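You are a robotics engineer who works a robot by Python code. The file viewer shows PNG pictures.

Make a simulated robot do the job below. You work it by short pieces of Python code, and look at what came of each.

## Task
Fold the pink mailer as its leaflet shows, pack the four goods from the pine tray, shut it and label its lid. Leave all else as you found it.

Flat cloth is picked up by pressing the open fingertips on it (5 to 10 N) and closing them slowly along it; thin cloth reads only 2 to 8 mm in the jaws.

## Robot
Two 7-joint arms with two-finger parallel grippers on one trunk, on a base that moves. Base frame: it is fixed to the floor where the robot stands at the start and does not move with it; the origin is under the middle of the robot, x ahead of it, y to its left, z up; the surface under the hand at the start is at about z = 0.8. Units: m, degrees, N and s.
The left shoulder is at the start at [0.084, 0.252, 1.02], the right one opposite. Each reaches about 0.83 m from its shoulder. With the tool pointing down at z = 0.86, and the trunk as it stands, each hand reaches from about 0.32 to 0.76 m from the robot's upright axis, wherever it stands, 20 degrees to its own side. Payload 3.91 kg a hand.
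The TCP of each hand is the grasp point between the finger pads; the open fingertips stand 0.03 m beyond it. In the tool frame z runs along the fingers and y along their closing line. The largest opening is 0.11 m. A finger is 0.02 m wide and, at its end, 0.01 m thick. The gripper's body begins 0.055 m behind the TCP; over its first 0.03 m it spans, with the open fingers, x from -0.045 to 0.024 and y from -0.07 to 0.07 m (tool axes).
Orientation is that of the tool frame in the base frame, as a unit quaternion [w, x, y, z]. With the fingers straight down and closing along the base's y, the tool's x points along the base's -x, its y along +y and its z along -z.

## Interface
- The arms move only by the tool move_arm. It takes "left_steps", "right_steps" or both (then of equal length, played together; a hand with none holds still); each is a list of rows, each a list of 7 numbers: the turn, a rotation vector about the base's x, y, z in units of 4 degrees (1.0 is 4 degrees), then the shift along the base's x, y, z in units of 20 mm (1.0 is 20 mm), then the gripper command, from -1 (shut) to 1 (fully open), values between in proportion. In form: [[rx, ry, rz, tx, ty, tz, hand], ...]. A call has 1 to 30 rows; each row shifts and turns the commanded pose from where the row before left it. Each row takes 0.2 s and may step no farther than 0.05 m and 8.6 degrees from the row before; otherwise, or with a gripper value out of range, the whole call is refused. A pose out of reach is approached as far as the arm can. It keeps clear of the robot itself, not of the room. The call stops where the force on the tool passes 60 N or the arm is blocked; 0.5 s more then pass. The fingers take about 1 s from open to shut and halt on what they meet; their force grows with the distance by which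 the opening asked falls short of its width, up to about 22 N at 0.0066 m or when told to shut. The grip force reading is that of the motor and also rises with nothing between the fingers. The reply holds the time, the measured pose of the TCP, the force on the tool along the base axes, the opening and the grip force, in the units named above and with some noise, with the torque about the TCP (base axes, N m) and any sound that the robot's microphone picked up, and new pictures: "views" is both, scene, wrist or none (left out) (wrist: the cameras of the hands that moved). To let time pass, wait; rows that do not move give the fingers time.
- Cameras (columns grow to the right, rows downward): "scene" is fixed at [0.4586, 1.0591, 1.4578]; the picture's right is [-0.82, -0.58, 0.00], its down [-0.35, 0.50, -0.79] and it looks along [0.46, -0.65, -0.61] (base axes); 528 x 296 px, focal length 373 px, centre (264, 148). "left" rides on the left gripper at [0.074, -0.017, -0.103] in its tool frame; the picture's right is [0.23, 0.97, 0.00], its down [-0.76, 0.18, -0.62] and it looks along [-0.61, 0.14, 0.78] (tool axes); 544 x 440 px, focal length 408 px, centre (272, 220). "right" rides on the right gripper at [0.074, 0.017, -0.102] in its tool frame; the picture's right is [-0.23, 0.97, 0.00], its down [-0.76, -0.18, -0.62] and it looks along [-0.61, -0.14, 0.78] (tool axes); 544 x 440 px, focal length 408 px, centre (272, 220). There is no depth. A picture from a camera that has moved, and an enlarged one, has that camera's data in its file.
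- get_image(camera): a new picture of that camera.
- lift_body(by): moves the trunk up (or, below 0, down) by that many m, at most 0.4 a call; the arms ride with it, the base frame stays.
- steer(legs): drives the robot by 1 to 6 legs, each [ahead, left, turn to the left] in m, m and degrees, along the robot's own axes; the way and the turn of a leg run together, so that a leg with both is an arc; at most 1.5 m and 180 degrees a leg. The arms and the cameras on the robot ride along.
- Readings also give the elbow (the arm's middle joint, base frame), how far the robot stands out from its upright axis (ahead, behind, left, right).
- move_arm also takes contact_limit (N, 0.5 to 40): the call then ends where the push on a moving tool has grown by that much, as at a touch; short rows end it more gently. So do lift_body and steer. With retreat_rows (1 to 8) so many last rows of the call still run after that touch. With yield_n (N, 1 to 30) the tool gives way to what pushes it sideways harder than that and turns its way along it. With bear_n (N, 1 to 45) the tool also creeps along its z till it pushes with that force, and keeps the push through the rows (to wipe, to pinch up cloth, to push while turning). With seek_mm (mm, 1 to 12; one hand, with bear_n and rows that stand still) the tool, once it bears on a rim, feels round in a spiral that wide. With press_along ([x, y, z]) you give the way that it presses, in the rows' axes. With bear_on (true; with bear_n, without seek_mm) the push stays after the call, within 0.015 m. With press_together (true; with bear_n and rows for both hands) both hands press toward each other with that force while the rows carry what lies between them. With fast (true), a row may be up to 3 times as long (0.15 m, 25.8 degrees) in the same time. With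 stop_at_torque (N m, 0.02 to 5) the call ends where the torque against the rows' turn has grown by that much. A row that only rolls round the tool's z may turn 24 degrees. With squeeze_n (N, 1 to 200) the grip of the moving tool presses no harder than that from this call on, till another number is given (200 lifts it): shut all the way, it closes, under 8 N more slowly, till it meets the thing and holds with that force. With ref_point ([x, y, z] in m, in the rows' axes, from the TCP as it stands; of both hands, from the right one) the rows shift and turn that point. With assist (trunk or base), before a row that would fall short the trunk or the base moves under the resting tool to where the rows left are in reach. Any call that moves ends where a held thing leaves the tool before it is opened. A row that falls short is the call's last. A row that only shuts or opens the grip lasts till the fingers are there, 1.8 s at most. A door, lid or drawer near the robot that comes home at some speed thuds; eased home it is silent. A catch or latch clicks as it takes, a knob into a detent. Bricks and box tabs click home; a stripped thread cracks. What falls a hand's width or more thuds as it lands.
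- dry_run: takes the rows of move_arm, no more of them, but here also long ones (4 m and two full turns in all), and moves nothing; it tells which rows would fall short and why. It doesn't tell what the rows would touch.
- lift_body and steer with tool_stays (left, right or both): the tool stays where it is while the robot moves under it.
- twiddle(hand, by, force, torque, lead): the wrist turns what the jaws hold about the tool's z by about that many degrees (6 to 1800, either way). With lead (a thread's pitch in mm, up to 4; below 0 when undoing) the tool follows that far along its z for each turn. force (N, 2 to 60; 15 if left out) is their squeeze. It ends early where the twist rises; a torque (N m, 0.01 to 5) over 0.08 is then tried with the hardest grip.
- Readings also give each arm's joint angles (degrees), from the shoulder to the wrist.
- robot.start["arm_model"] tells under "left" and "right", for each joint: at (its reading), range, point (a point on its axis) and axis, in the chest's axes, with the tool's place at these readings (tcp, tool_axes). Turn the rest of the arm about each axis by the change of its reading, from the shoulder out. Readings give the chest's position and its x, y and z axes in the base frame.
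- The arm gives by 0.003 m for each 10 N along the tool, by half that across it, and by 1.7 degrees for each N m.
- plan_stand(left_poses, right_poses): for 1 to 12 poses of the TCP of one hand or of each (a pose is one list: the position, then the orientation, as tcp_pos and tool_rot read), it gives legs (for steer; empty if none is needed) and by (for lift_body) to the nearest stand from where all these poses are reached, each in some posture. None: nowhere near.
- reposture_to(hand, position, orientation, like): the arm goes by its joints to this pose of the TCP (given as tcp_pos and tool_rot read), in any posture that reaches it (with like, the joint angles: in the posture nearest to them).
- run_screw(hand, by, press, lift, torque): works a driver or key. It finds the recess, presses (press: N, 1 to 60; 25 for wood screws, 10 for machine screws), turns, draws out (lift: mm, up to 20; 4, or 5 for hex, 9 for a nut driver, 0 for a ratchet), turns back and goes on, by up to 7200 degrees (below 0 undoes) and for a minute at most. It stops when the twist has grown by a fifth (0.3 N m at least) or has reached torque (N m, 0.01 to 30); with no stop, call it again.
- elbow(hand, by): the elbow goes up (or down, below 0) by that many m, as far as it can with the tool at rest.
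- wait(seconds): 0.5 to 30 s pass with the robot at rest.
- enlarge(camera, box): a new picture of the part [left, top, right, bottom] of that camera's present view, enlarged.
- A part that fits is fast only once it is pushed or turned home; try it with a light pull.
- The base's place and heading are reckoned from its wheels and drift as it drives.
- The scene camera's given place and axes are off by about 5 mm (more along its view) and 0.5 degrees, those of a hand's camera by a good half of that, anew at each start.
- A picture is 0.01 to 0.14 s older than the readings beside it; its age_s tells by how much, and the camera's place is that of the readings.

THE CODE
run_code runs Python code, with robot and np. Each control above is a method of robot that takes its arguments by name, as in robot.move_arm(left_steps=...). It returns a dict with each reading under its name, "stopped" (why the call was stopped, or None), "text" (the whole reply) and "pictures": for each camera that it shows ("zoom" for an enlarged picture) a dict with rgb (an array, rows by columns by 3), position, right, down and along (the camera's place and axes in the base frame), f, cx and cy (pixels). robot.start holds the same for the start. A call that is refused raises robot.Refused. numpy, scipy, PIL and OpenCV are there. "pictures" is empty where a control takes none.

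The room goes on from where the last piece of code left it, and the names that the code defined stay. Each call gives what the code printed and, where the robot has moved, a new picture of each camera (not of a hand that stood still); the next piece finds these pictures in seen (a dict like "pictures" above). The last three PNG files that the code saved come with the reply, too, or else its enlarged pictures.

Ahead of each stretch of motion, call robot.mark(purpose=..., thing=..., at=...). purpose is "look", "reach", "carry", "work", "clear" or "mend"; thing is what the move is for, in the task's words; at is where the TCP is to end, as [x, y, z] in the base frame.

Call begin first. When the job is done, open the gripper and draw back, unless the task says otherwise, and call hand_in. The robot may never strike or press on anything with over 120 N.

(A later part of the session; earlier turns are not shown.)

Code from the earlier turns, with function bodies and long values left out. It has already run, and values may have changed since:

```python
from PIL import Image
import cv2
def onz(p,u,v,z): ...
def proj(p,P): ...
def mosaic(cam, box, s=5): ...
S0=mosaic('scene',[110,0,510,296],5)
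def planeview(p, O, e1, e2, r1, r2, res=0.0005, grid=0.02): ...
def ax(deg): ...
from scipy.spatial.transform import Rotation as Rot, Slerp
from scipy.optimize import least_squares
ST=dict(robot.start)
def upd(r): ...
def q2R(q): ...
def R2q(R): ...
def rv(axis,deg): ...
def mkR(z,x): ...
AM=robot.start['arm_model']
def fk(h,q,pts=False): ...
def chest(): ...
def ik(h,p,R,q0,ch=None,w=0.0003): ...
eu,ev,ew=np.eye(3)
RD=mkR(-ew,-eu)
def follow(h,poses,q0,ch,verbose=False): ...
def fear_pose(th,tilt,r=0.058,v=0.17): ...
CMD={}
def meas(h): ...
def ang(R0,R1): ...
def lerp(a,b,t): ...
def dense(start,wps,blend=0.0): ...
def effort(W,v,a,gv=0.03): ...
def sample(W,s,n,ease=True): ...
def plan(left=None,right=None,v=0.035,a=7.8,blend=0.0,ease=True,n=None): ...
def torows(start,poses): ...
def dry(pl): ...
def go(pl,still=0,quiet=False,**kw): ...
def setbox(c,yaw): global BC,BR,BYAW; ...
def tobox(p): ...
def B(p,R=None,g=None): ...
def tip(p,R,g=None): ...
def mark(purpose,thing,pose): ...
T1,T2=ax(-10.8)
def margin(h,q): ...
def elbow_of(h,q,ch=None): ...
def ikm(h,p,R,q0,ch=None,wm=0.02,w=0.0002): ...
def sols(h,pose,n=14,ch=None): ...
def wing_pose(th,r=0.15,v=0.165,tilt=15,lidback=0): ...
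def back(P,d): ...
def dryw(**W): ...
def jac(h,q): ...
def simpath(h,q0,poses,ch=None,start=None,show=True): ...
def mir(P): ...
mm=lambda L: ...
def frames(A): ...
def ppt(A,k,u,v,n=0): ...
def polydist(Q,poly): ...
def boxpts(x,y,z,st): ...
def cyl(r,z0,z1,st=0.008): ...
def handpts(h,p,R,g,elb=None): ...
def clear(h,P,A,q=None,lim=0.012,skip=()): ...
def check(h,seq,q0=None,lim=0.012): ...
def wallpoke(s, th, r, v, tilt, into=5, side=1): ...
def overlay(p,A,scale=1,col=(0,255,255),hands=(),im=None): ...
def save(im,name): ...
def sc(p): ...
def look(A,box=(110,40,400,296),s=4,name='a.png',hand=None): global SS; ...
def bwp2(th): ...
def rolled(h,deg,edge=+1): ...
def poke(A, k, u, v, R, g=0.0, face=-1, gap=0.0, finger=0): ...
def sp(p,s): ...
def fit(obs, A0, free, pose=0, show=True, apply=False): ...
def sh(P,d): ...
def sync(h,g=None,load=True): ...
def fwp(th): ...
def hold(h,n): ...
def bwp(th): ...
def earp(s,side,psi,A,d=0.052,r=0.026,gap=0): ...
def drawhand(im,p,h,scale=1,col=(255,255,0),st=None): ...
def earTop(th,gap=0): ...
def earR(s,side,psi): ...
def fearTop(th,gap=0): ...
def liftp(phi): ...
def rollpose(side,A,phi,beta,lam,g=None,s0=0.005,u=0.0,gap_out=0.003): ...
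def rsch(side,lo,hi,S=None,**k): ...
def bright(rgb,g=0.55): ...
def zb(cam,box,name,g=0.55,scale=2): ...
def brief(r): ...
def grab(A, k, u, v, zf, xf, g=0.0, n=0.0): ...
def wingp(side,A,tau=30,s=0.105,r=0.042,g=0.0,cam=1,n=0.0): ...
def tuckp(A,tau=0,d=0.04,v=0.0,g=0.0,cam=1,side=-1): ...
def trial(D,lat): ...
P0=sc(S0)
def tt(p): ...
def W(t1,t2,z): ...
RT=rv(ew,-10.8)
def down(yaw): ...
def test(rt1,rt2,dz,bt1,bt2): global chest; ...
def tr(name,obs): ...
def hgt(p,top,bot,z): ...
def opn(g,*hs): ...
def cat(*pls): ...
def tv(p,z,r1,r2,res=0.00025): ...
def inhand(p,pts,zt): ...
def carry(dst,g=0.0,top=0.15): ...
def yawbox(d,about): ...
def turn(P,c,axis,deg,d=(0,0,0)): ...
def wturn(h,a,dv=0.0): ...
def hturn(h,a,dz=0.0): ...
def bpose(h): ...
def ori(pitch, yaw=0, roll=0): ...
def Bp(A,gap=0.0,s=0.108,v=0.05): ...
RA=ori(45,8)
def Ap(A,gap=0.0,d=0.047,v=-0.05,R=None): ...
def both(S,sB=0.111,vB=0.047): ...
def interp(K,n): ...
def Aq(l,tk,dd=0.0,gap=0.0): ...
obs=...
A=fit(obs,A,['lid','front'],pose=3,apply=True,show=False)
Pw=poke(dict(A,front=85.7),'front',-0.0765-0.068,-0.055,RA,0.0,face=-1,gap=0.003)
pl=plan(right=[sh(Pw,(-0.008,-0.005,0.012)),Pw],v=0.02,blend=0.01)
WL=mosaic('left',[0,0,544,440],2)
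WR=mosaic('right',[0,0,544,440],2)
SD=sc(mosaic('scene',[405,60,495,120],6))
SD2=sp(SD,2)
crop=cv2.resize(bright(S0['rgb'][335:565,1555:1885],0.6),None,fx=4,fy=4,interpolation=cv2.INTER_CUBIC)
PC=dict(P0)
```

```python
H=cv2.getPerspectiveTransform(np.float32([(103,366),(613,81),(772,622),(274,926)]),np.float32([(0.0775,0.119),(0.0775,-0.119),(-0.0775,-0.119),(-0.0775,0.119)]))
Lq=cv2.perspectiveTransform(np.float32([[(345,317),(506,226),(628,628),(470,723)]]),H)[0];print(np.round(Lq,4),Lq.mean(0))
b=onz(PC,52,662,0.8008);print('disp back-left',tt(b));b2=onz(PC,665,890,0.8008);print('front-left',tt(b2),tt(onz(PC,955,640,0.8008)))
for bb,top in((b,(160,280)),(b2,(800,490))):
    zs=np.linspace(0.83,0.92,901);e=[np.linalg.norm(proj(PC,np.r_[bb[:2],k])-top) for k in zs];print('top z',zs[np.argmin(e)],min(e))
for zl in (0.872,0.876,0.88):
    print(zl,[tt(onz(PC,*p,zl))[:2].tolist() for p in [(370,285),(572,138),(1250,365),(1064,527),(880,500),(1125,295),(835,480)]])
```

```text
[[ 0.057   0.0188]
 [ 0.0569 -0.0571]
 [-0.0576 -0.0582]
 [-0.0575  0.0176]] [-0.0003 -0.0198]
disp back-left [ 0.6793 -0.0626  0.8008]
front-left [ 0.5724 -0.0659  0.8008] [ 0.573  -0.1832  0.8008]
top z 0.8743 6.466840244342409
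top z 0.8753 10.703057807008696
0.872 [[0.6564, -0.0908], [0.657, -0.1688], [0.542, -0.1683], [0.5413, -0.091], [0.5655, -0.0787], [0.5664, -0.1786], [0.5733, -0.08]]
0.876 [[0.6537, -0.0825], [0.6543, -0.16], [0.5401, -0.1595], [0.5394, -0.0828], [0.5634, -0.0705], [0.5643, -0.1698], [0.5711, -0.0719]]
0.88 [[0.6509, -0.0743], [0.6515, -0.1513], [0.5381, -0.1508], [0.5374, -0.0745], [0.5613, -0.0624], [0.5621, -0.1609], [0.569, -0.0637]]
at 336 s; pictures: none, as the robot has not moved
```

```python
print(tt(BC),BYAW)
ez=np.array([0,0,1.0])
def lev(pitch,yaw): return rv(ev,pitch)@ori(0,yaw)@rv(ez,-90)   # label plane pitched about v, hand yawed in it
def Wtip(t1,t2,z,R,g): 
    Rw=RT@R;return (W(t1,t2,z)-0.03*Rw[:,2],Rw,g)
for yaw in (10,25,40):
    print('yaw',yaw)
    Rp=lev(3,yaw)
    Pk=Wtip(0.556,-0.1225,0.8755,Rp,0.02)
    way=[sh(back(CMD['right'],0.03),(0,-0.03,0.01)),Wtip(0.50,0.25,0.91,ori(30,yaw)@rv(ez,-40),0.01),Wtip(0.49,0.02,0.90,lev(8,yaw),0.02),back(Pk,0.05),Pk,
         Wtip(0.54,-0.1225,0.91,Rp,0),Wtip(0.54,0.2,0.93,Rp,0),tip((-0.042,-0.02,0.12),lev(8,yaw),0),tip((-0.042,-0.02,0.094),lev(10,yaw),0)]
    check('right',[(p,A) for p in way],lim=0.015)
    dryw(right=way)
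```

```text
[0.6321 0.5266 0.8013] -8.590054278695508
yaw 10
[-0.13  -0.088  0.116] [133, 11, -111, 128, 46, -84, 116]  
[-0.168 -0.275  0.124] [147, 29, -146, 144, 11, -78, 93] ERR 0.068 
[-0.191 -0.505  0.103] [139, 121, -143, 137, -58, -17, 29]  
[-0.18  -0.657  0.078] [170, 141, -139, 107, -47, 27, 9]  
[-0.131 -0.65   0.076] [170, 130, -146, 105, -35, 18, 2] ERR 0.016 body/TABLE 9
[-0.147 -0.649  0.11 ] [166, 130, -141, 109, -35, 17, 5]  
[-0.134 -0.327  0.13 ] [127, 56, -146, 143, -42, -87, 32] ERR 0.020 
[-0.071 -0.025  0.124] [117, 2, -116, 113, -1, -99, 25]  
[-0.071 -0.025  0.099] [114, 1, -117, 111, -2, -98, 27]  f+/front 5, f+/lid 4, f+/tuck 6
right hand would fall short: row 2, 3, 4, 5, 6, 7, 8 (row 2: joint 4 at its end (1 is at the shoulder); short by 0.096 m and 21.0 degrees; another posture of the arm reaches the last pose; with assist the robot looks for a place from which the rows are in reach)
yaw 25
[-0.13  -0.088  0.116] [133, 11, -111, 128, 46, -84, 116]  
[-0.167 -0.281  0.124] [146, 58, -146, 141, -4, -43, 67] ERR 0.078 
[-0.189 -0.512  0.102] [151, 129, -142, 128, -33, 15, 4]  
[-0.175 -0.677  0.078] [168, 127, -143, 91, -22, 45, -9]  body/TABLE 10
[-0.129 -0.657  0.076] [168, 122, -146, 95, -20, 37, -8] ERR 0.027 body/TABLE 8
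[-0.145 -0.657  0.11 ] [165, 121, -143, 96, -17, 38, -8]  
[-0.132 -0.334  0.13 ] [131, 73, -146, 142, 126, 55, -146]  
[-0.069 -0.033  0.124] [106, 16, -107, 119, 164, 79, -167]  
[-0.069 -0.033  0.099] [104, 16, -108, 117, 163, 77, -165]  f+/front 5, f+/lid 3, f+/tuck 6
right hand would fall short: row 2, 3, 4, 5, 6, 7, 8 (row 2: joint 4 at its end (1 is at the shoulder); short by 0.112 m and 30.0 degrees; another posture of the arm reaches the last pose; with assist the robot looks for a place from which the rows are in reach)
yaw 40
[-0.13  -0.088  0.116] [133, 11, -111, 128, 46, -84, 116]  
[-0.163 -0.287  0.124] [150, 71, -147, 143, 3, -26, 45] ERR 0.031 
[-0.185 -0.519  0.102] [128, 110, -130, 116, 14, 34, -36]  
[-0.164 -0.695  0.077] [133, 93, -146, 71, 30, 71, -40]  body/TABLE 9
[-0.125 -0.664  0.075] [132, 88, -147, 75, 35, 66, -44]  body/TABLE 7
[-0.141 -0.663  0.11 ] [139, 98, -139, 81, 19, 60, -32]  
[-0.128 -0.341  0.13 ] [137, 81, -147, 134, 101, 33, -121]  
[-0.065 -0.039  0.123] [123, 18, -124, 119, 157, 63, -144]  body/front 14
[-0.065 -0.039  0.098] [120, 17, -125, 117, 155, 62, -142]  f+/front 5, f+/lid 2, f+/tuck 6, f-/lid 15, body/front 11
right hand would fall short: row 2, 3, 4, 5, 6, 7, 8 (row 2: joint 4 at its end (1 is at the shoulder); short by 0.122 m and 38.0 degrees; another posture of the arm reaches the last pose; with assist the robot looks for a place from which the rows are in reach)
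at 336 s; pictures: scene
```

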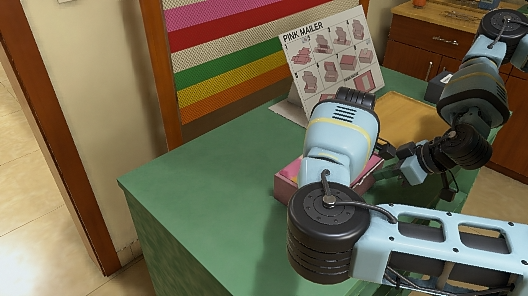

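```python
for yaw in (0,15,30):
    print('yaw',yaw)
    Rp=lev(3,yaw)
    Pk=Wtip(0.556,-0.1225,0.8755,Rp,0.02)
    _=sols('right',Pk)
    way=[tip((-0.10,-0.12,0.10),ori(50,8),0),Wtip(0.56,0.27,0.91,ori(55,yaw)@rv(ez,-30),0.01),Wtip(0.55,0.08,0.91,ori(40,yaw)@rv(ez,-70),0.02),Wtip(0.51,-0.06,0.895,lev(15,yaw),0.02),back(Pk,0.04),Pk,
         Wtip(0.55,-0.1225,0.91,Rp,0),Wtip(0.62,0.05,0.93,lev(8,yaw),0),Wtip(0.64,0.2,0.93,lev(8,yaw),0),Wtip(0.62,0.36,0.93,lev(8,yaw),0),tip((-0.042,-0.02,0.12),lev(8,yaw),0),tip((-0.042,-0.02,0.094),lev(10,yaw),0)]
    check('right',[(p,A) for p in way],lim=0.01)
    dryw(right=way)
```

```text
yaw 0
    [ -9  48  29 111 -24   2 -11] m 33 elbow [-0.62 -0.59  0.12]
    [  78   98  -96  111  102   46 -108] m 33 elbow [-0.53 -0.67  0.31]
    [ 55  98 -76 111 -76 -49  73] m 33 elbow [-0.52 -0.67  0.32]
    [  1  36  34 111 -89  17  44] m 33 elbow [-0.61 -0.54  0.06]
[-0.119 -0.123  0.123] [135, 18, -110, 129, 52, -79, 110]  
[-0.099 -0.253  0.133] [146, 38, -121, 133, 58, -70, 74]  
[-0.122 -0.442  0.128] [160, 85, -145, 143, 31, -58, 7]  
[-0.174 -0.58   0.101] [149, 126, -138, 132, 7, -17, -33]  
[-0.171 -0.643  0.078] [162, 135, -145, 115, 1, 5, -36]  
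[-0.131 -0.645  0.076] [169, 133, -147, 112, -68, 5, 34] ERR 0.020 body/TABLE 9
[-0.137 -0.644  0.11 ] [158, 123, -144, 115, -80, -7, 53]  
[-0.06  -0.475  0.133] [141, 80, -144, 131, -30, -55, 27]  
[-0.034 -0.326  0.133] [130, 48, -133, 132, -14, -84, 30]  
[-0.048 -0.165  0.133] [121, 19, -120, 124, -1, -104, 28]  
[-0.072 -0.02   0.124] [115, -4, -113, 107, 4, -108, 24]  
[-0.072 -0.02   0.099] [112, -4, -115, 106, 4, -107, 25]  f+/front 5, f+/lid 4, f+/tuck 6
every row is in reach
yaw 15
    [ 35  99 -58 100  77  51 -81] m 44 elbow [-0.5  -0.67  0.33]
    [-14  59  29 100  -1  23 -27] m 44 elbow [-0.6  -0.63  0.17]
    [ 71  97 -89 100  72  46 -79] m 44 elbow [-0.52 -0.67  0.31]
    [  84   98 -100  100 -110  -44  102] m 44 elbow [-0.53 -0.67  0.31]
[-0.119 -0.123  0.123] [135, 18, -110, 129, 52, -79, 110]  
[-0.099 -0.257  0.133] [148, 44, -125, 134, 57, -58, 57]  
[-0.122 -0.448  0.128] [165, 95, -145, 138, 47, -45, -24]  
[-0.173 -0.588  0.101] [108, 112, -112, 122, 67, 16, -79]  
[-0.169 -0.661  0.078] [105, 104, -120, 102, 61, 43, -73]  
[-0.13  -0.652  0.076] [107, 99, -120, 100, 65, 40, -76]  body/TABLE 9
[-0.136 -0.652  0.11 ] [108, 104, -114, 104, 60, 35, -71]  
[-0.059 -0.482  0.133] [117, 89, -116, 124, 133, 28, -141]  
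[-0.034 -0.333  0.133] [116, 64, -116, 130, 154, 55, -158]  
[-0.048 -0.173  0.133] [111, 34, -111, 129, 164, 82, -164]  
[-0.071 -0.028  0.124] [101, 10, -103, 115, 164, 91, -172] ERR 0.004 
[-0.071 -0.028  0.099] [99, 10, -103, 114, 164, 89, -171]  f+/front 5, f+/lid 4, f+/tuck 6
every row is in reach
yaw 30
    [-12  70  22  86   6  45 -28] m 54 elbow [-0.56 -0.65  0.21]
    [ 59  93 -75  86  46  55 -54] m 54 elbow [-0.5  -0.67  0.3 ]
    [-28 120 -25  86 -94 -86 112] m 27 elbow [-0.37 -0.63  0.36]
    [ 116   94 -128   86   40   53  -51] m 19 elbow [-0.52 -0.67  0.28]
[-0.119 -0.123  0.123] [135, 18, -110, 129, 52, -79, 110]  
[-0.097 -0.262  0.133] [152, 48, -130, 133, 61, -45, 38]  
[-0.12  -0.454  0.128] [166, 99, -144, 131, 73, -39, -61]  
[-0.17  -0.596  0.1  ] [168, 130, -137, 109, 127, -43, -152]  
[-0.163 -0.678  0.077] [168, 127, -137, 96, 142, -47, -169] ERR 0.056 body/TABLE 10
[-0.128 -0.66   0.076] [168, 126, -137, 98, 141, -44, -169] ERR 0.076 body/TABLE 8
[-0.134 -0.659  0.11 ] [168, 122, -138, 98, 146, -41, -169] ERR 0.043 
[-0.057 -0.49   0.132] [168, 112, -138, 122, 107, -25, -120] ERR 0.106 
[-0.031 -0.341  0.132] [138, 64, -142, 124, 130, 40, -129]  
[-0.045 -0.18   0.132] [130, 35, -133, 128, 154, 66, -141]  
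[-0.068 -0.035  0.124] [114, 16, -114, 119, 164, 74, -158]  
[-0.068 -0.035  0.099] [112, 16, -115, 117, 162, 73, -156]  f+/front 5, f+/lid 3, f+/tuck 6
right hand would fall short: row 5, 6, 7, 8, 9, 10, 11, 12 (row 5: joint 1, 7 at its end (1 is at the shoulder); short by 0.038 m and 5.0 degrees; another posture of the arm reaches the last pose; with assist the robot looks for a place from which the rows are in reach)
at 336 s; pictures: scene
```

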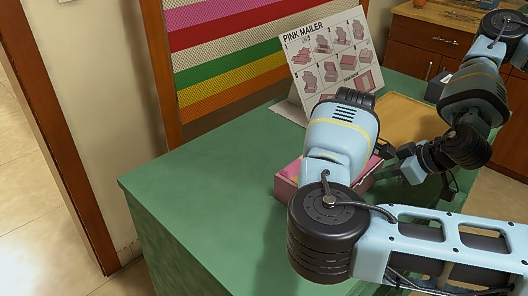

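```python
A.update(front=88.5,lid=89.5,tuck=89)
sync('left');sync('right')
Rp=lev(3,0);Pk=Wtip(0.556,-0.1225,0.8755,Rp,0.03)
rseq=[sh(CMD['right'],(-0.016,-0.004,0.004)),tip((-0.10,-0.14,0.10),ori(50,8),0),Wtip(0.565,0.27,0.91,ori(55,0)@rv(ez,-30),0.01),Wtip(0.555,0.08,0.91,ori(40,0)@rv(ez,-70),0.025),Wtip(0.51,-0.06,0.895,lev(15,0),0.03),back(Pk,0.05)]
RLp=rv(eu,-15)@rv(ew,-90)@RD
Lw=tip((0.025,0.11,0.15),RLp,0.03)
lseq=[sh(CMD['left'],(0,0.003,0.03)),Lw]
pl=plan(right=rseq,v=0.033,a=7.5,blend=0.03);n=len(pl['right'])
ll=plan(left=lseq,v=0.02,a=6,blend=0.02)['left'];pl['left']=ll+[ll[-1]]*(n-len(ll))
print(n,len(ll))
check('right',[(p,A) for p in pl['right'][::2]],lim=0.012)
check('left',[(p,A) for p in ll[::3]+[Lw]],lim=0.012)
# clearance to dispenser and tray
def boxdist(Wp,t1,t2,z):
    Q=np.stack([Wp@T1,Wp@T2,Wp[:,2]],1);lo=np.array([t1[0],t2[0],z[0]]);hi=np.array([t1[1],t2[1],z[1]])
    return np.linalg.norm(np.maximum(np.maximum(lo-Q,Q-hi),0),axis=1).min()
def room(h,P):
    pts=np.concatenate(list(handpts(h,P[0],P[1],P[2]).values()))
    return [round(boxdist(pts,*b)*1000) for b in(((0.563,0.68),(-0.185,-0.063),(0.8,0.876)),((0.54,0.655),(-0.162,-0.083),(0.874,0.877)),((0.485,0.79),(-0.023,0.278),(0.8,0.818)),((0.82,1.0),(-0.05,0.37),(0.8,1.1)))]
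print([room('right',p) for p in pl['right'][4:]])
dry(pl)
```

```text
21 18
[-0.121 -0.061  0.089] [129, 6, -112, 121, 44, -83, 117]  f-/front 12
[-0.121 -0.115  0.112] [133, 16, -112, 129, 48, -80, 112]  
[-0.112 -0.176  0.126] [139, 27, -114, 132, 53, -75, 99]  
[-0.098 -0.238  0.132] [145, 36, -120, 133, 57, -70, 79]  
[-0.1   -0.301  0.132] [150, 46, -128, 137, 51, -68, 62]  
[-0.108 -0.364  0.13 ] [155, 59, -138, 142, 39, -65, 45]  
[-0.116 -0.427  0.128] [161, 77, -147, 142, 31, -59, 18]  
[-0.136 -0.487  0.119] [159, 102, -145, 142, 21, -52, -10]  
[-0.159 -0.545  0.108] [151, 120, -139, 137, 12, -32, -27]  
[-0.176 -0.604  0.093] [153, 130, -140, 126, 3, -8, -32]  
[-0.181 -0.643  0.078] [160, 136, -143, 116, 0, 5, -35]  
[-0.042  0.041  0.115] [119, 38, -89, 105, 87, -81, 68]  f+/lid 7, f-/lid 8
[-0.032  0.054  0.142] [121, 40, -87, 103, 90, -82, 52]  
[-0.019  0.068  0.151] [121, 42, -86, 100, 93, -82, 30]  
[-0.007  0.083  0.159] [120, 42, -84, 96, 95, -83, 8]  
[0.006 0.097 0.167] [120, 43, -83, 92, 98, -85, -14]  
[0.019 0.112 0.175] [120, 42, -82, 86, 100, -88, -36]  
[0.025 0.118 0.179] [120, 41, -81, 84, 100, -89, -45]  
[[350, 365, 99, 264], [322, 338, 88, 255], [297, 313, 83, 247], [272, 288, 82, 243], [249, 264, 80, 243], [227, 241, 78, 244], [205, 211, 77, 245], [176, 183, 75, 247], [147, 159, 74, 249], [120, 138, 70, 255], [94, 111, 66, 266], [71, 82, 61, 277], [56, 56, 58, 289], [54, 37, 57, 300], [57, 34, 66, 308], [57, 35, 82, 314], [58, 36, 93, 319]]
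dry 21 rows (every 1): every row is in reach
at 336 s; pictures: scene
```

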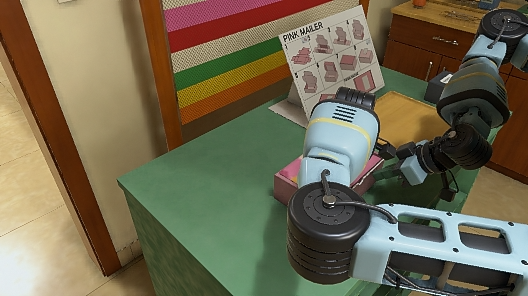

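```python
mark('reach','label on the dispenser',Pk)
r=go(pl,still=2)
print(tt(meas('right')[0]+0.03*meas('right')[1][:,2]))
WR=mosaic('right',[0,0,544,440],2);save(drawhand(WR['rgb'].copy(),WR,'right'),'b.png')
WL=mosaic('left',[0,0,544,440],2);save(overlay(WL,A),'c.png')
look(A,box=(260,50,528,250),s=4)
```

```text
t=340.6 stopped=None
 l p=[0.0238 0.118  0.1778] F=[ 0.2 -0.1 -0.2] T=[0.   0.05 0.01] open=0.0302 grip=0.0 q=[120, 42, -80, 85, 100, -89, -44]
 r p=[-0.1784 -0.6419  0.0766] F=[-0.  -0.1 -0.2] T=[ 0.01 -0.01  0.  ] open=0.0301 grip=0.1 q=[162, 138, -143, 115, -30, 7, -8]
  err right [ 2.6  0.3 -1.8] 0.6
  err left [-1.1  0.4 -1.2] 0.3
[ 0.5085 -0.1215  0.8763]
at 341 s; pictures: scene, right, left, b.png, c.png, a.png
```

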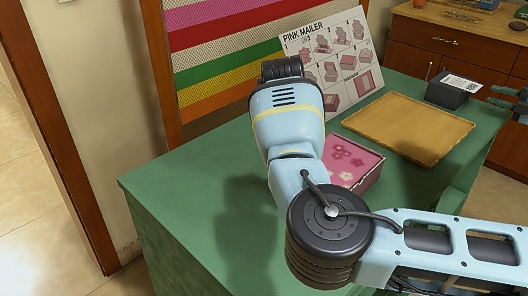

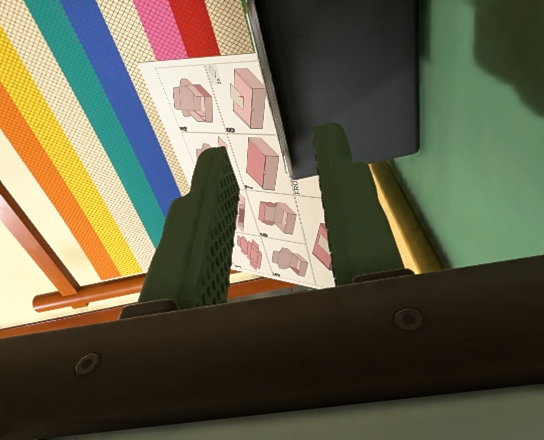

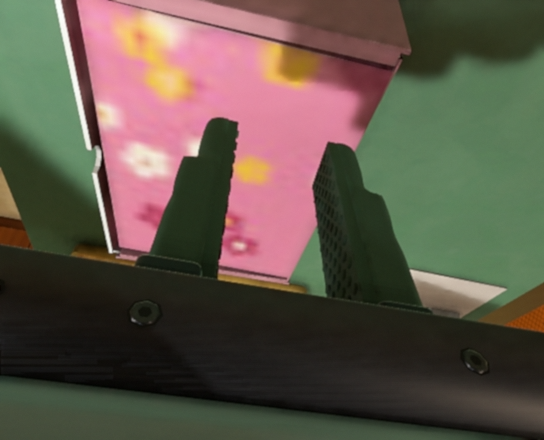

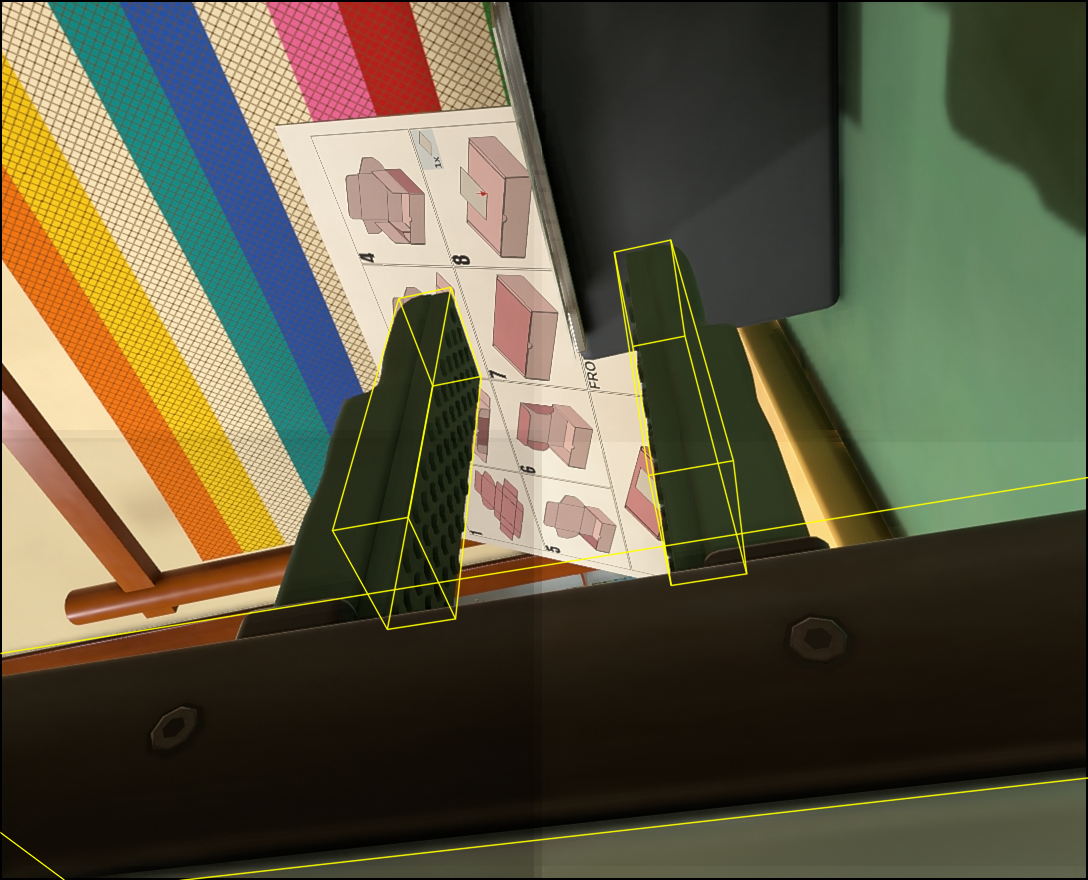

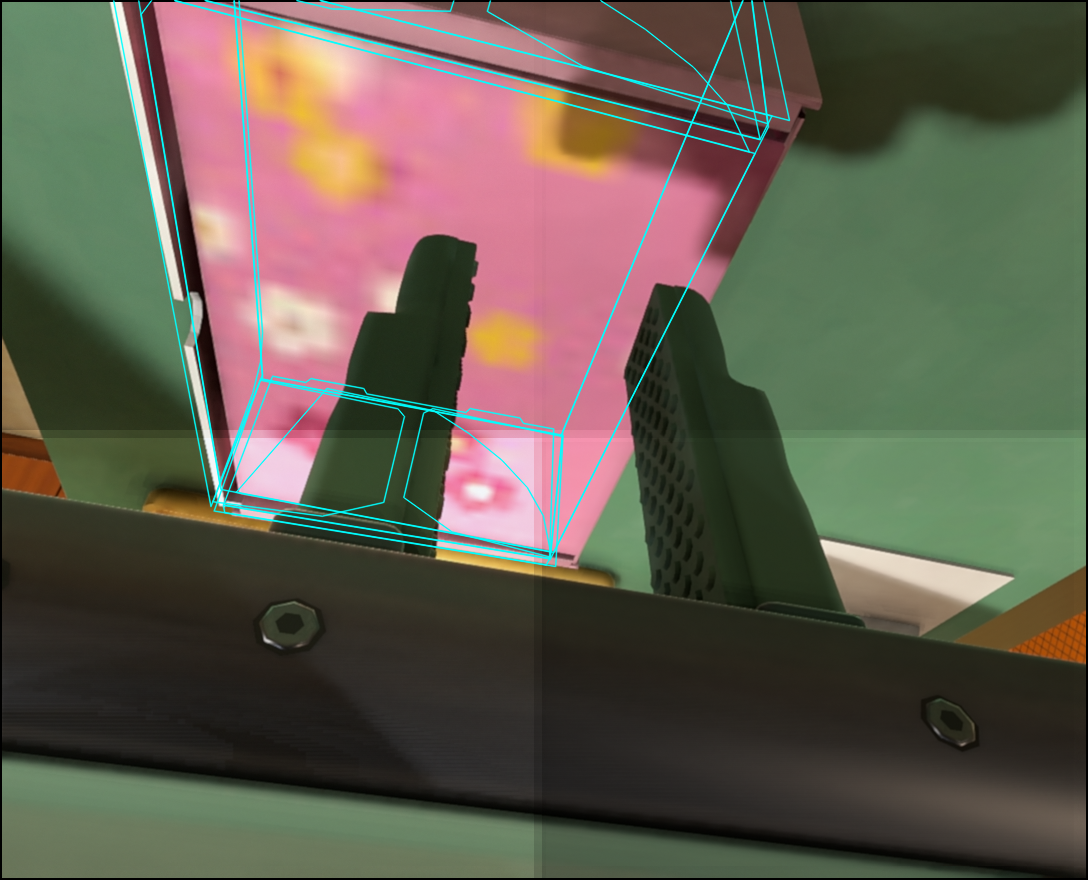

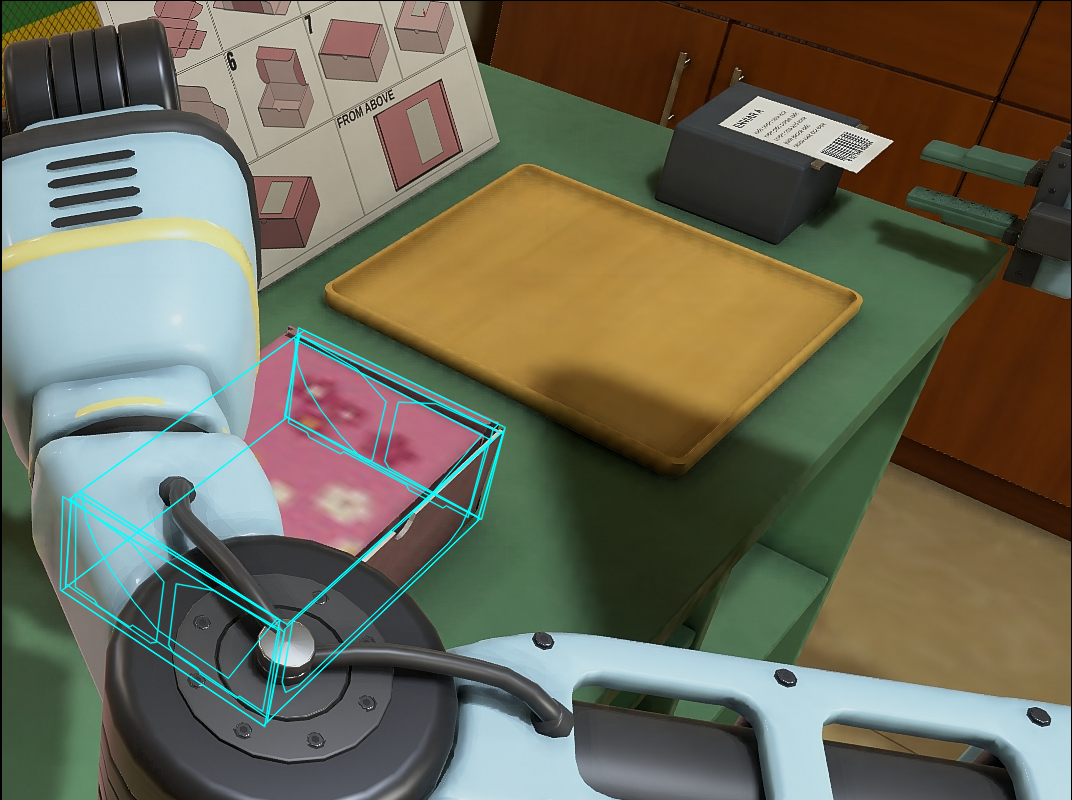

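```python
zr=zb('right',[200,0,400,200],'a.png',g=0.6)
SD=sc(mosaic('scene',[420,62,528,130],6));SD2=sp(SD,2);SD2['rgb']=cv2.resize(SD['rgb'],None,fx=2,fy=2,interpolation=cv2.INTER_CUBIC)
save(drawhand(SD2['rgb'].copy(),SD2,'right'),'b.png')
im=np.array(Image.open('a.png'))
for nm,p in {'nl':(0.540,-0.084),'nr':(0.540,-0.161),'fl':(0.654,-0.084),'bl':(0.5635,-0.071),'br':(0.5635,-0.17)}.items():
    uv=proj(zr,W(*p,0.8755));print(nm,uv.round(0));cv2.circle(im,tuple(int(x) for x in uv),4,(0,255,255),1)
save(im,'a.png')
```

```text
nl [487. 843.]
nr [307. 116.]
fl [427. 445.]
bl [491. 820.]
br [280. -49.]
at 341 s; pictures: b.png, a.png
```

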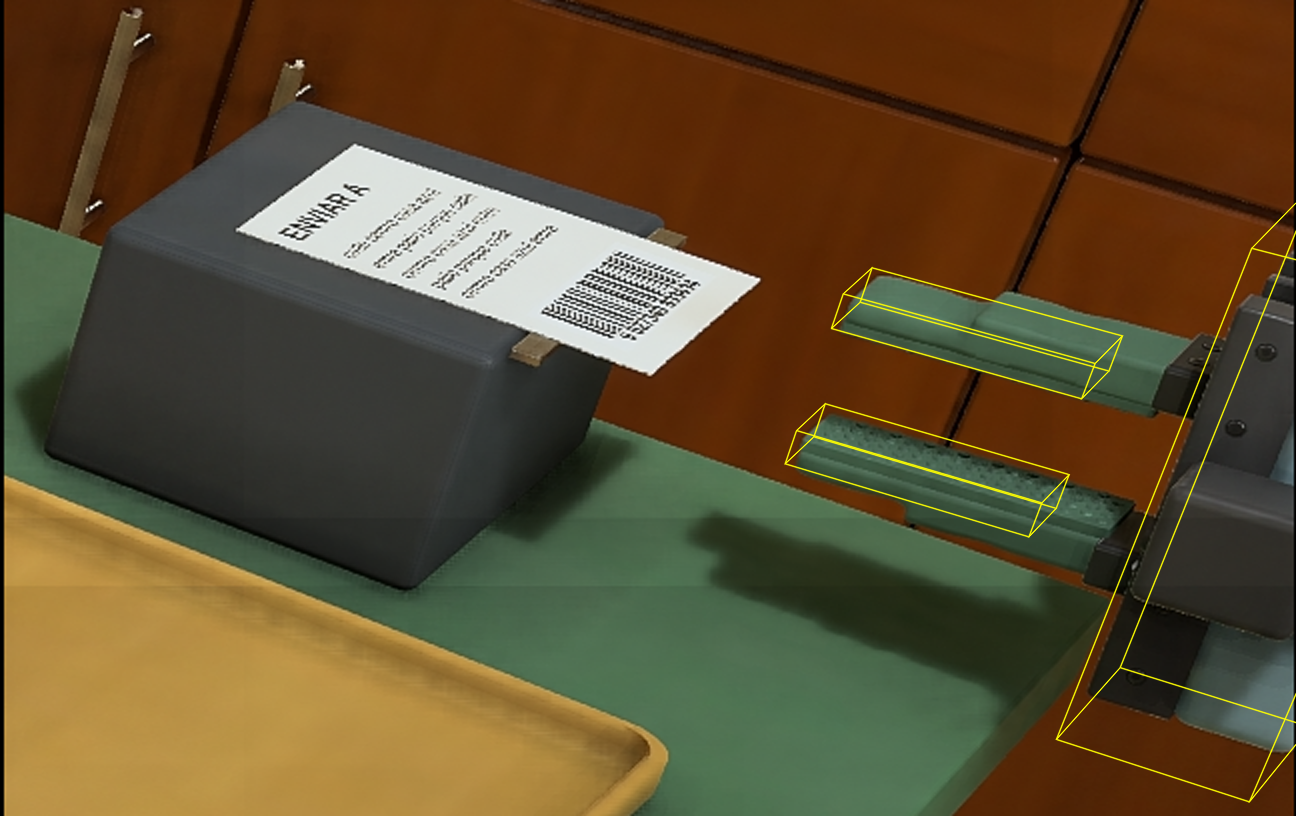

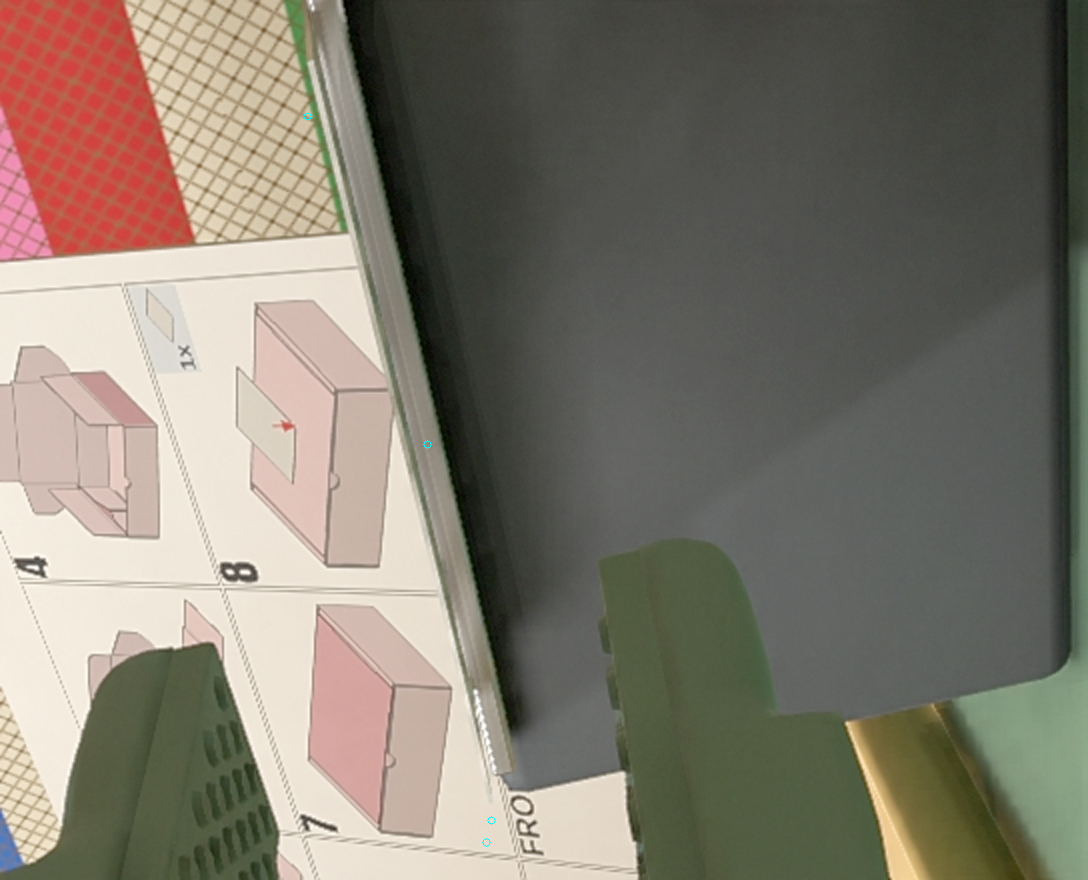

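```python
o=np.array([7,8])
nl=tr('nl',[(SD2,*(np.array([652,375])-o)),(zr,491-15,800)]);nr=tr('nr',[(SD2,*(np.array([762,279])-o)),(zr,310-15,62)])
zl=(nl[2]+nr[2])/2
for nm,p in {'fl':(236,231),'fr':(355,144),'nl':(652,375),'nr':(762,279),'bar l':(540,358),'bar r':(686,236)}.items(): print(nm,tt(onz(SD2,*(np.array(p)-o),zl)))
tr('bar left',[(SD2,*(np.array([540,362])-o)),(zr,505-15,772)])
```

```text
nl [ 0.5427 -0.088   0.8755] [[0.2, -0.3], [1.0, 0.2]]
nr [ 0.5436 -0.1645  0.8754] [[0.3, -0.4], [1.9, 0.4]]
fl [ 0.6572 -0.0872  0.8755]
fr [ 0.658  -0.1639  0.8755]
nl [ 0.5426 -0.0878  0.8755]
nr [ 0.5435 -0.164   0.8755]
bar l [ 0.5672 -0.0757  0.8755]
bar r [ 0.5683 -0.1748  0.8755]
bar left [ 0.5669 -0.0759  0.8744] [[0.1, -0.0], [0.2, 0.0]]
at 341 s; pictures: none, as the robot has not moved
```

```python
sync('right')
Rp=lev(1.5,0.6);Pk=Wtip(0.5615,-0.126,0.8755,Rp,0.016)
pl=plan(right=[Pk],v=0.012)
dry(pl)
mark('reach','label on the dispenser',Pk)
r=go(pl,still=1)
tipw=lambda h:tt(meas(h)[0]+0.03*meas(h)[1][:,2])
print(tipw('right'))
zr=zb('right',[170,0,390,220],'a.png',g=0.6)
zb('scene',[430,65,510,115],'b.png',g=0.9)
```

```text
dry 6 rows (every 1): right hand would fall short: row 4, 5, 6 (row 4: joint 1, 3 at its end (1 is at the shoulder); short by 0.009 m and 0.0 degrees; another posture of the arm reaches the last pose; with assist the robot looks for a place from which the rows are in reach)
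t=341.8 stopped=None
 l p=[0.0236 0.118  0.178 ] F=[-0.5  0.3 -0.1] T=[0. 0. 0.] open=0.0302 grip=0.1 q=[120, 42, -80, 85, 100, -90, -44]
 r p=[-0.1522 -0.646   0.076 ] F=[ 0.7 -0.3 -0.8] T=[ 0.02 -0.01  0.  ] open=0.0201 grip=0.1 q=[168, 136, -147, 112, -37, 6, 0]
  >> right hand out of reach, approached as far as the arm can: row 4 (row 4: joint 1, 3 at its end (1 is at the shoulder); short by 0.009 m and 0.0 degrees)
  err right [-25.8   6.5   1. ] 0.7
[ 0.5349 -0.1246  0.8762]
at 342 s; pictures: scene, right, a.png, b.png
```

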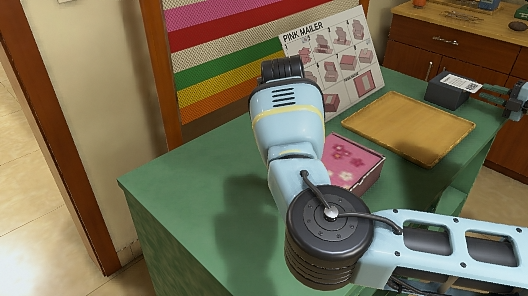

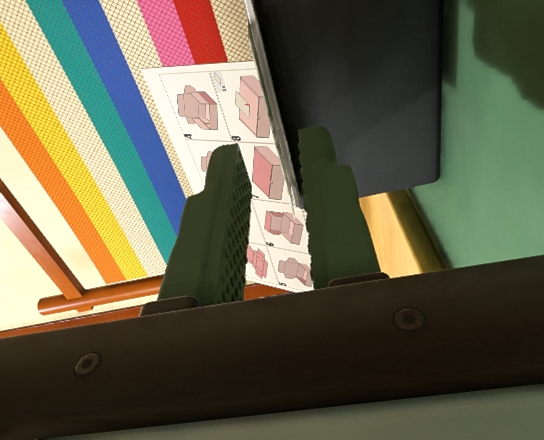

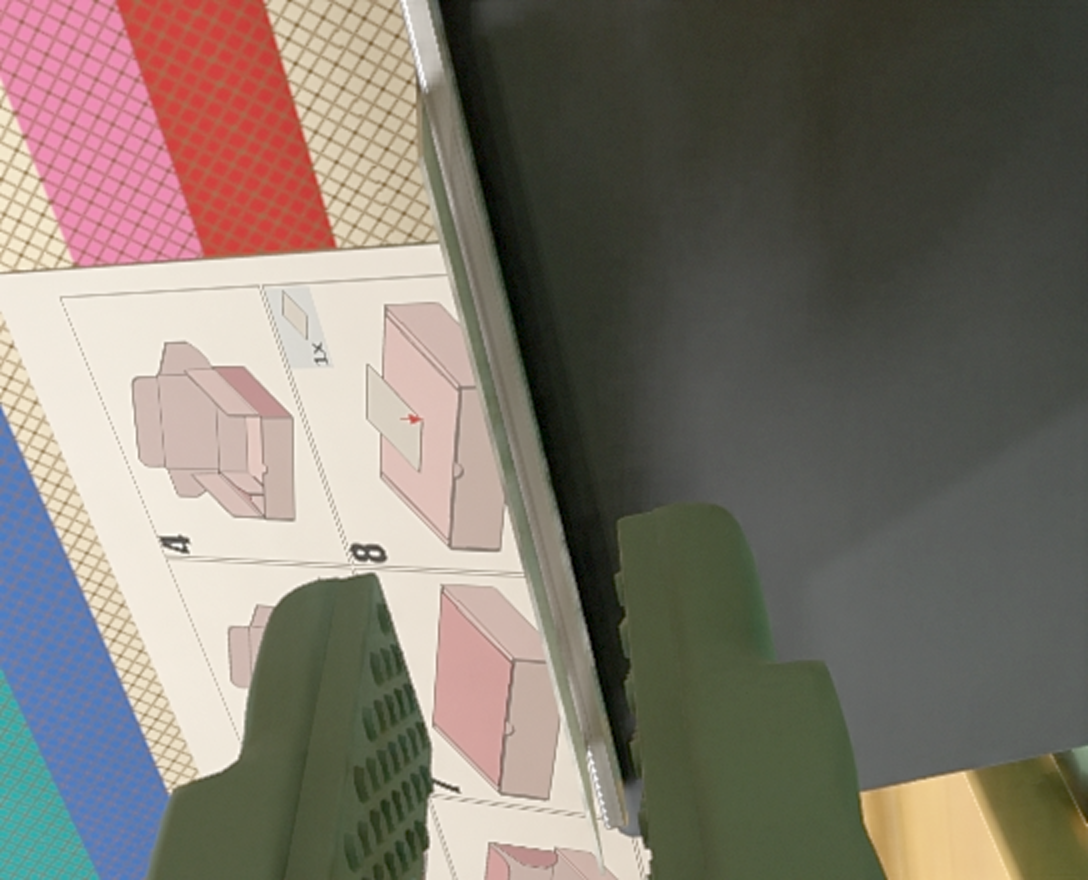

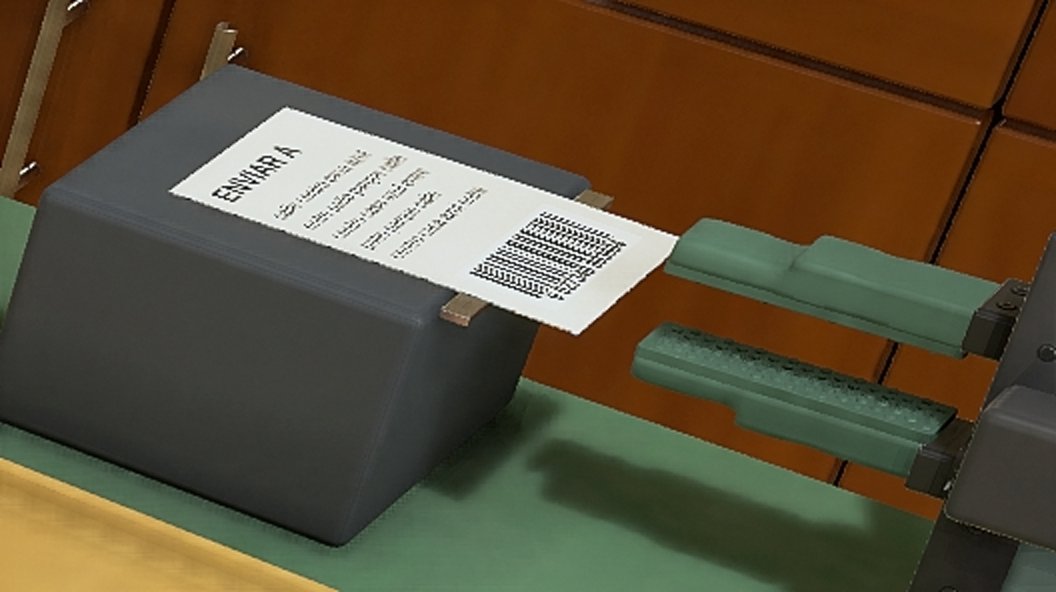

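```python
sync('right',g=0.02)
q=np.array(ST['right_joint angles']);print(q,tobox(ST['right_elbow']),ST['chest position'])
c,Ach=chest();p_,R_=meas('right')
# follow the elbow circle with the tool at rest
def nullwalk(q,sgn,steps=60):
    out=[];pl_=Ach.T@(p_-c);Rl=Ach.T@R_;prev=None;q=q.copy()
    for i in range(steps):
        e,T,J=jac('right',q);n=np.linalg.svd(J)[2][-1]
        if prev is None: n=n*np.sign(n[0])*sgn
        elif n@prev<0: n=-n
        prev=n;q=q+6*n
        for it in range(3):
            e,T,J=jac('right',q);err=np.r_[pl_-e,Rot.from_matrix(Rl@T.T).as_rotvec()];q=q+np.degrees(np.linalg.pinv(J)@err)
        out.append(q.copy())
    return out
for qq in nullwalk(q,-1)[::5]: print(np.round(qq).astype(int),np.round(tobox(elbow_of('right',qq)),3))
```

```text
[ 168.5  136.1 -146.6  112.2  -36.8    6.1   -0.5] [-0.6407 -0.5747  0.1131] [0.1987, 0.3932, 1.1124]
[ 168  136 -147  112  -32    5   -5] [-0.642 -0.576  0.115]
[ 167  134 -147  112  -11    5  -25] [-0.643 -0.582  0.123]
[ 166  133 -148  112   11    5  -46] [-0.643 -0.587  0.13 ]
[ 164  131 -148  112   33    6  -66] [-0.642 -0.593  0.138]
[ 162  129 -148  112   54    8  -87] [-0.641 -0.602  0.151]
[ 155  122 -148  112   76   15 -103] [-0.633 -0.621  0.184]
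[ 138  111 -144  112   89   29 -108] [-0.604 -0.65   0.245]
[ 116  104 -130  112   95   40 -108] [-0.574 -0.662  0.286]
[  93  101 -112  112   98   46 -107] [-0.552 -0.667  0.307]
[  71  100  -92  112  100   50 -106] [-0.535 -0.668  0.322]
[  48  101  -73  112  102   54 -105] [-0.518 -0.668  0.335]
[  26  103  -55  112  104   60 -103] [-0.495 -0.666  0.35 ]
at 342 s; pictures: none, as the robot has not moved
```

```python
def way_for(yaw,pitch=1.5,g=0.016):
    Rp=lev(pitch,yaw);Pk=Wtip(0.5605,-0.126,0.8755,Rp,g)
    return [Wtip(0.537,-0.126,0.8757,Rp,g),Pk,Wtip(0.555,-0.126,0.90,Rp,0),Wtip(0.58,-0.04,0.925,lev(8,yaw),0),Wtip(0.63,0.1,0.93,lev(8,yaw),0),Wtip(0.64,0.22,0.93,lev(8,yaw),0),Wtip(0.62,0.36,0.93,lev(8,yaw),0),tip((-0.035,-0.02,0.12),lev(8,yaw),0),tip((-0.035,-0.02,0.092),lev(10,yaw),0)]
for yaw in (-12,-6,6,12,18,25):
    print(yaw,end=' ');dryw(right=way_for(yaw))
```

```text
-12 right hand would fall short: row 1, 2, 3, 4, 5, 6, 7, 8, 9 (row 1: joint 1, 3 at its end (1 is at the shoulder); short by 0.006 m and 11.0 degrees; another posture of the arm reaches the last pose; with assist the robot looks for a place from which the rows are in reach)
-6 right hand would fall short: row 1, 2, 3, 4, 5, 6, 7, 8, 9 (row 1: joint 1, 3 at its end (1 is at the shoulder); short by 0.004 m and 5.0 degrees; another posture of the arm reaches the last pose; with assist the robot looks for a place from which the rows are in reach)
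6 right hand would fall short: row 2 (row 2: joint 1, 3 at its end (1 is at the shoulder); short by 0.02 m and 0.0 degrees; another posture of the arm reaches the last pose; with assist the robot looks for a place from which the rows are in reach)
12 right hand would fall short: row 2 (row 2: joint 1, 3 at its end (1 is at the shoulder); short by 0.021 m and 0.0 degrees; another posture of the arm reaches the last pose; with assist the robot looks for a place from which the rows are in reach)
18 right hand would fall short: row 2, 5 (row 2: joint 1, 3 at its end (1 is at the shoulder); short by 0.023 m and 0.0 degrees; another posture of the arm reaches the last pose; with assist the robot looks for a place from which the rows are in reach)
25 right hand would fall short: row 1, 2, 3 (row 1: joint 1, 3 at its end (1 is at the shoulder); short by 0.004 m and 5.0 degrees; another posture of the arm reaches the last pose; with assist the robot looks for a place from which the rows are in reach)
at 342 s; pictures: scene
```

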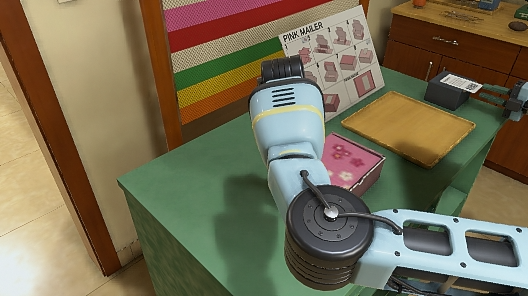

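```python
Pk=Wtip(0.5615,-0.126,0.8755,lev(1.5,6),0.016)
hd=rv(ew,ST['robot x, y, heading'][2])
def chest_at(dz=0.0,ahead=0.0,left=0.0):
    k=dz/0.08
    return c+hd@np.array([-0.012*k+ahead,left,0.075*k]),rv(hd[:,1],-4.7*k)@Ach
def bestq(ch,P,q0):
    cc,AA_=ch;pl_=AA_.T@(P[0]-cc);Rl=AA_.T@P[1];rg=np.array(AM['right']['range'])
    def f(qq):
        pp,T=fk('right',qq);m=np.minimum(qq-rg[:,0],rg[:,1]-qq)
        return np.r_[(pp-pl_)*100,Rot.from_matrix(T@Rl.T).as_rotvec()*20,np.maximum(12-m,0)*0.01,(qq-q0)*0.0015]
    s=least_squares(f,np.clip(q0,rg[:,0]+1,rg[:,1]-1),bounds=(rg[:,0],rg[:,1]));return np.round(s.x).astype(int),round(np.linalg.norm(s.fun[:3])*10,1)
for kw in ({},dict(dz=-0.04),dict(dz=-0.08),dict(dz=0.05),dict(ahead=0.04),dict(left=-0.06),dict(left=-0.06,ahead=0.03),dict(left=-0.12)):
    print(kw,bestq(chest_at(**kw),Pk,q))
```

```text
{} (array([ 170,  130, -147,  107,  -33,   13,   -1]), np.float64(12.5))
{'dz': -0.04} (array([ 167,  125, -144,  110,   -5,    9,  -23]), np.float64(0.0))
{'dz': -0.08} (array([ 163,  124, -136,  114,  -16,    7,   -7]), np.float64(0.0))
{'dz': 0.05} (array([ 170,  136, -147,  104,  -49,   19,   10]), np.float64(37.7))
{'ahead': 0.04} (array([ 165,  134, -145,  109,  -16,   15,  -18]), np.float64(0.0))
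{'left': -0.06} (array([ 170,  135, -147,  117,  -77,   11,   40]), np.float64(25.1))
{'left': -0.06, 'ahead': 0.03} (array([ 170,  142, -147,  119,  -68,   12,   26]), np.float64(7.3))
{'left': -0.12} (array([ 170,  140, -147,  126, -104,   16,   65]), np.float64(44.5))
at 342 s; pictures: none, as the robot has not moved
```

```python
mark('reach','label on the dispenser',Pk)
r=upd(robot.lift_body(by=-0.055,tool_stays='both'));brief(r)
sync('left');sync('right',g=0.02)
print(tipw('right'),ST['chest position'],tobox(ST['right_elbow']))
for yaw in (0.6,6,12):
    print(yaw,end=' ');dryw(right=way_for(yaw))
```

```text
t=343.4 stopped=None
 l p=[0.024  0.1181 0.1798] F=[ 0.3  0.2 -0.2] T=[-0.02 -0.02 -0.01] open=0.0302 grip=0.0 q=[128, 41, -78, 84, 103, -94, -43]
 r p=[-0.1524 -0.6458  0.0769] F=[0.7 0.1 0.4] T=[-0.01  0.01 -0.01] open=0.0201 grip=0.0 q=[162, 130, -138, 118, -31, 1, 2]
[ 0.5348 -0.1244  0.8771] [0.2089, 0.3906, 1.0645] [-0.6481 -0.5969  0.1075]
0.6 every row is in reach
6 every row is in reach
12 every row is in reach
at 343 s; pictures: scene
```

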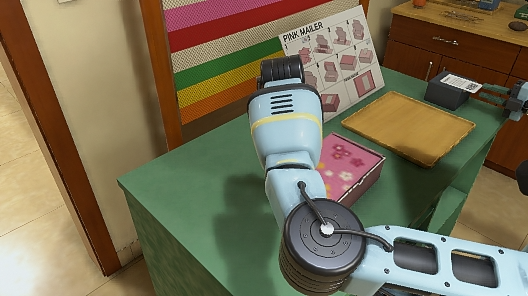

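```python
print(CMD)
print(tipw('right'), bpose('left'))
```

```text
{'left': (array([0.761 , 0.512 , 0.9811]), array([[ 0.1402,  0.9894, -0.0372],
       [ 0.9546, -0.145 , -0.2601],
       [-0.2628,  0.0009, -0.9649]]), np.float64(0.03)), 'right': (array([ 0.4725, -0.2169,  0.8782]), array([[-0.1822, -0.0368,  0.9826],
       [-0.9833,  0.0044, -0.1822],
       [ 0.0024, -0.9993, -0.0369]]), 0.02)}
[ 0.5348 -0.1244  0.8771] (array([0.0241, 0.1102, 0.1509]), array([[-0.004 ,  1.    ,  0.002 ],
       [ 0.9649,  0.0044, -0.2628],
       [-0.2628,  0.0009, -0.9649]]))
at 343 s; pictures: none, as the robot has not moved
```

```python
look(A,box=(110,20,528,296),s=3,hand=['left','right'])
```

```text
at 343 s; pictures: a.png, b.png, c.png
```

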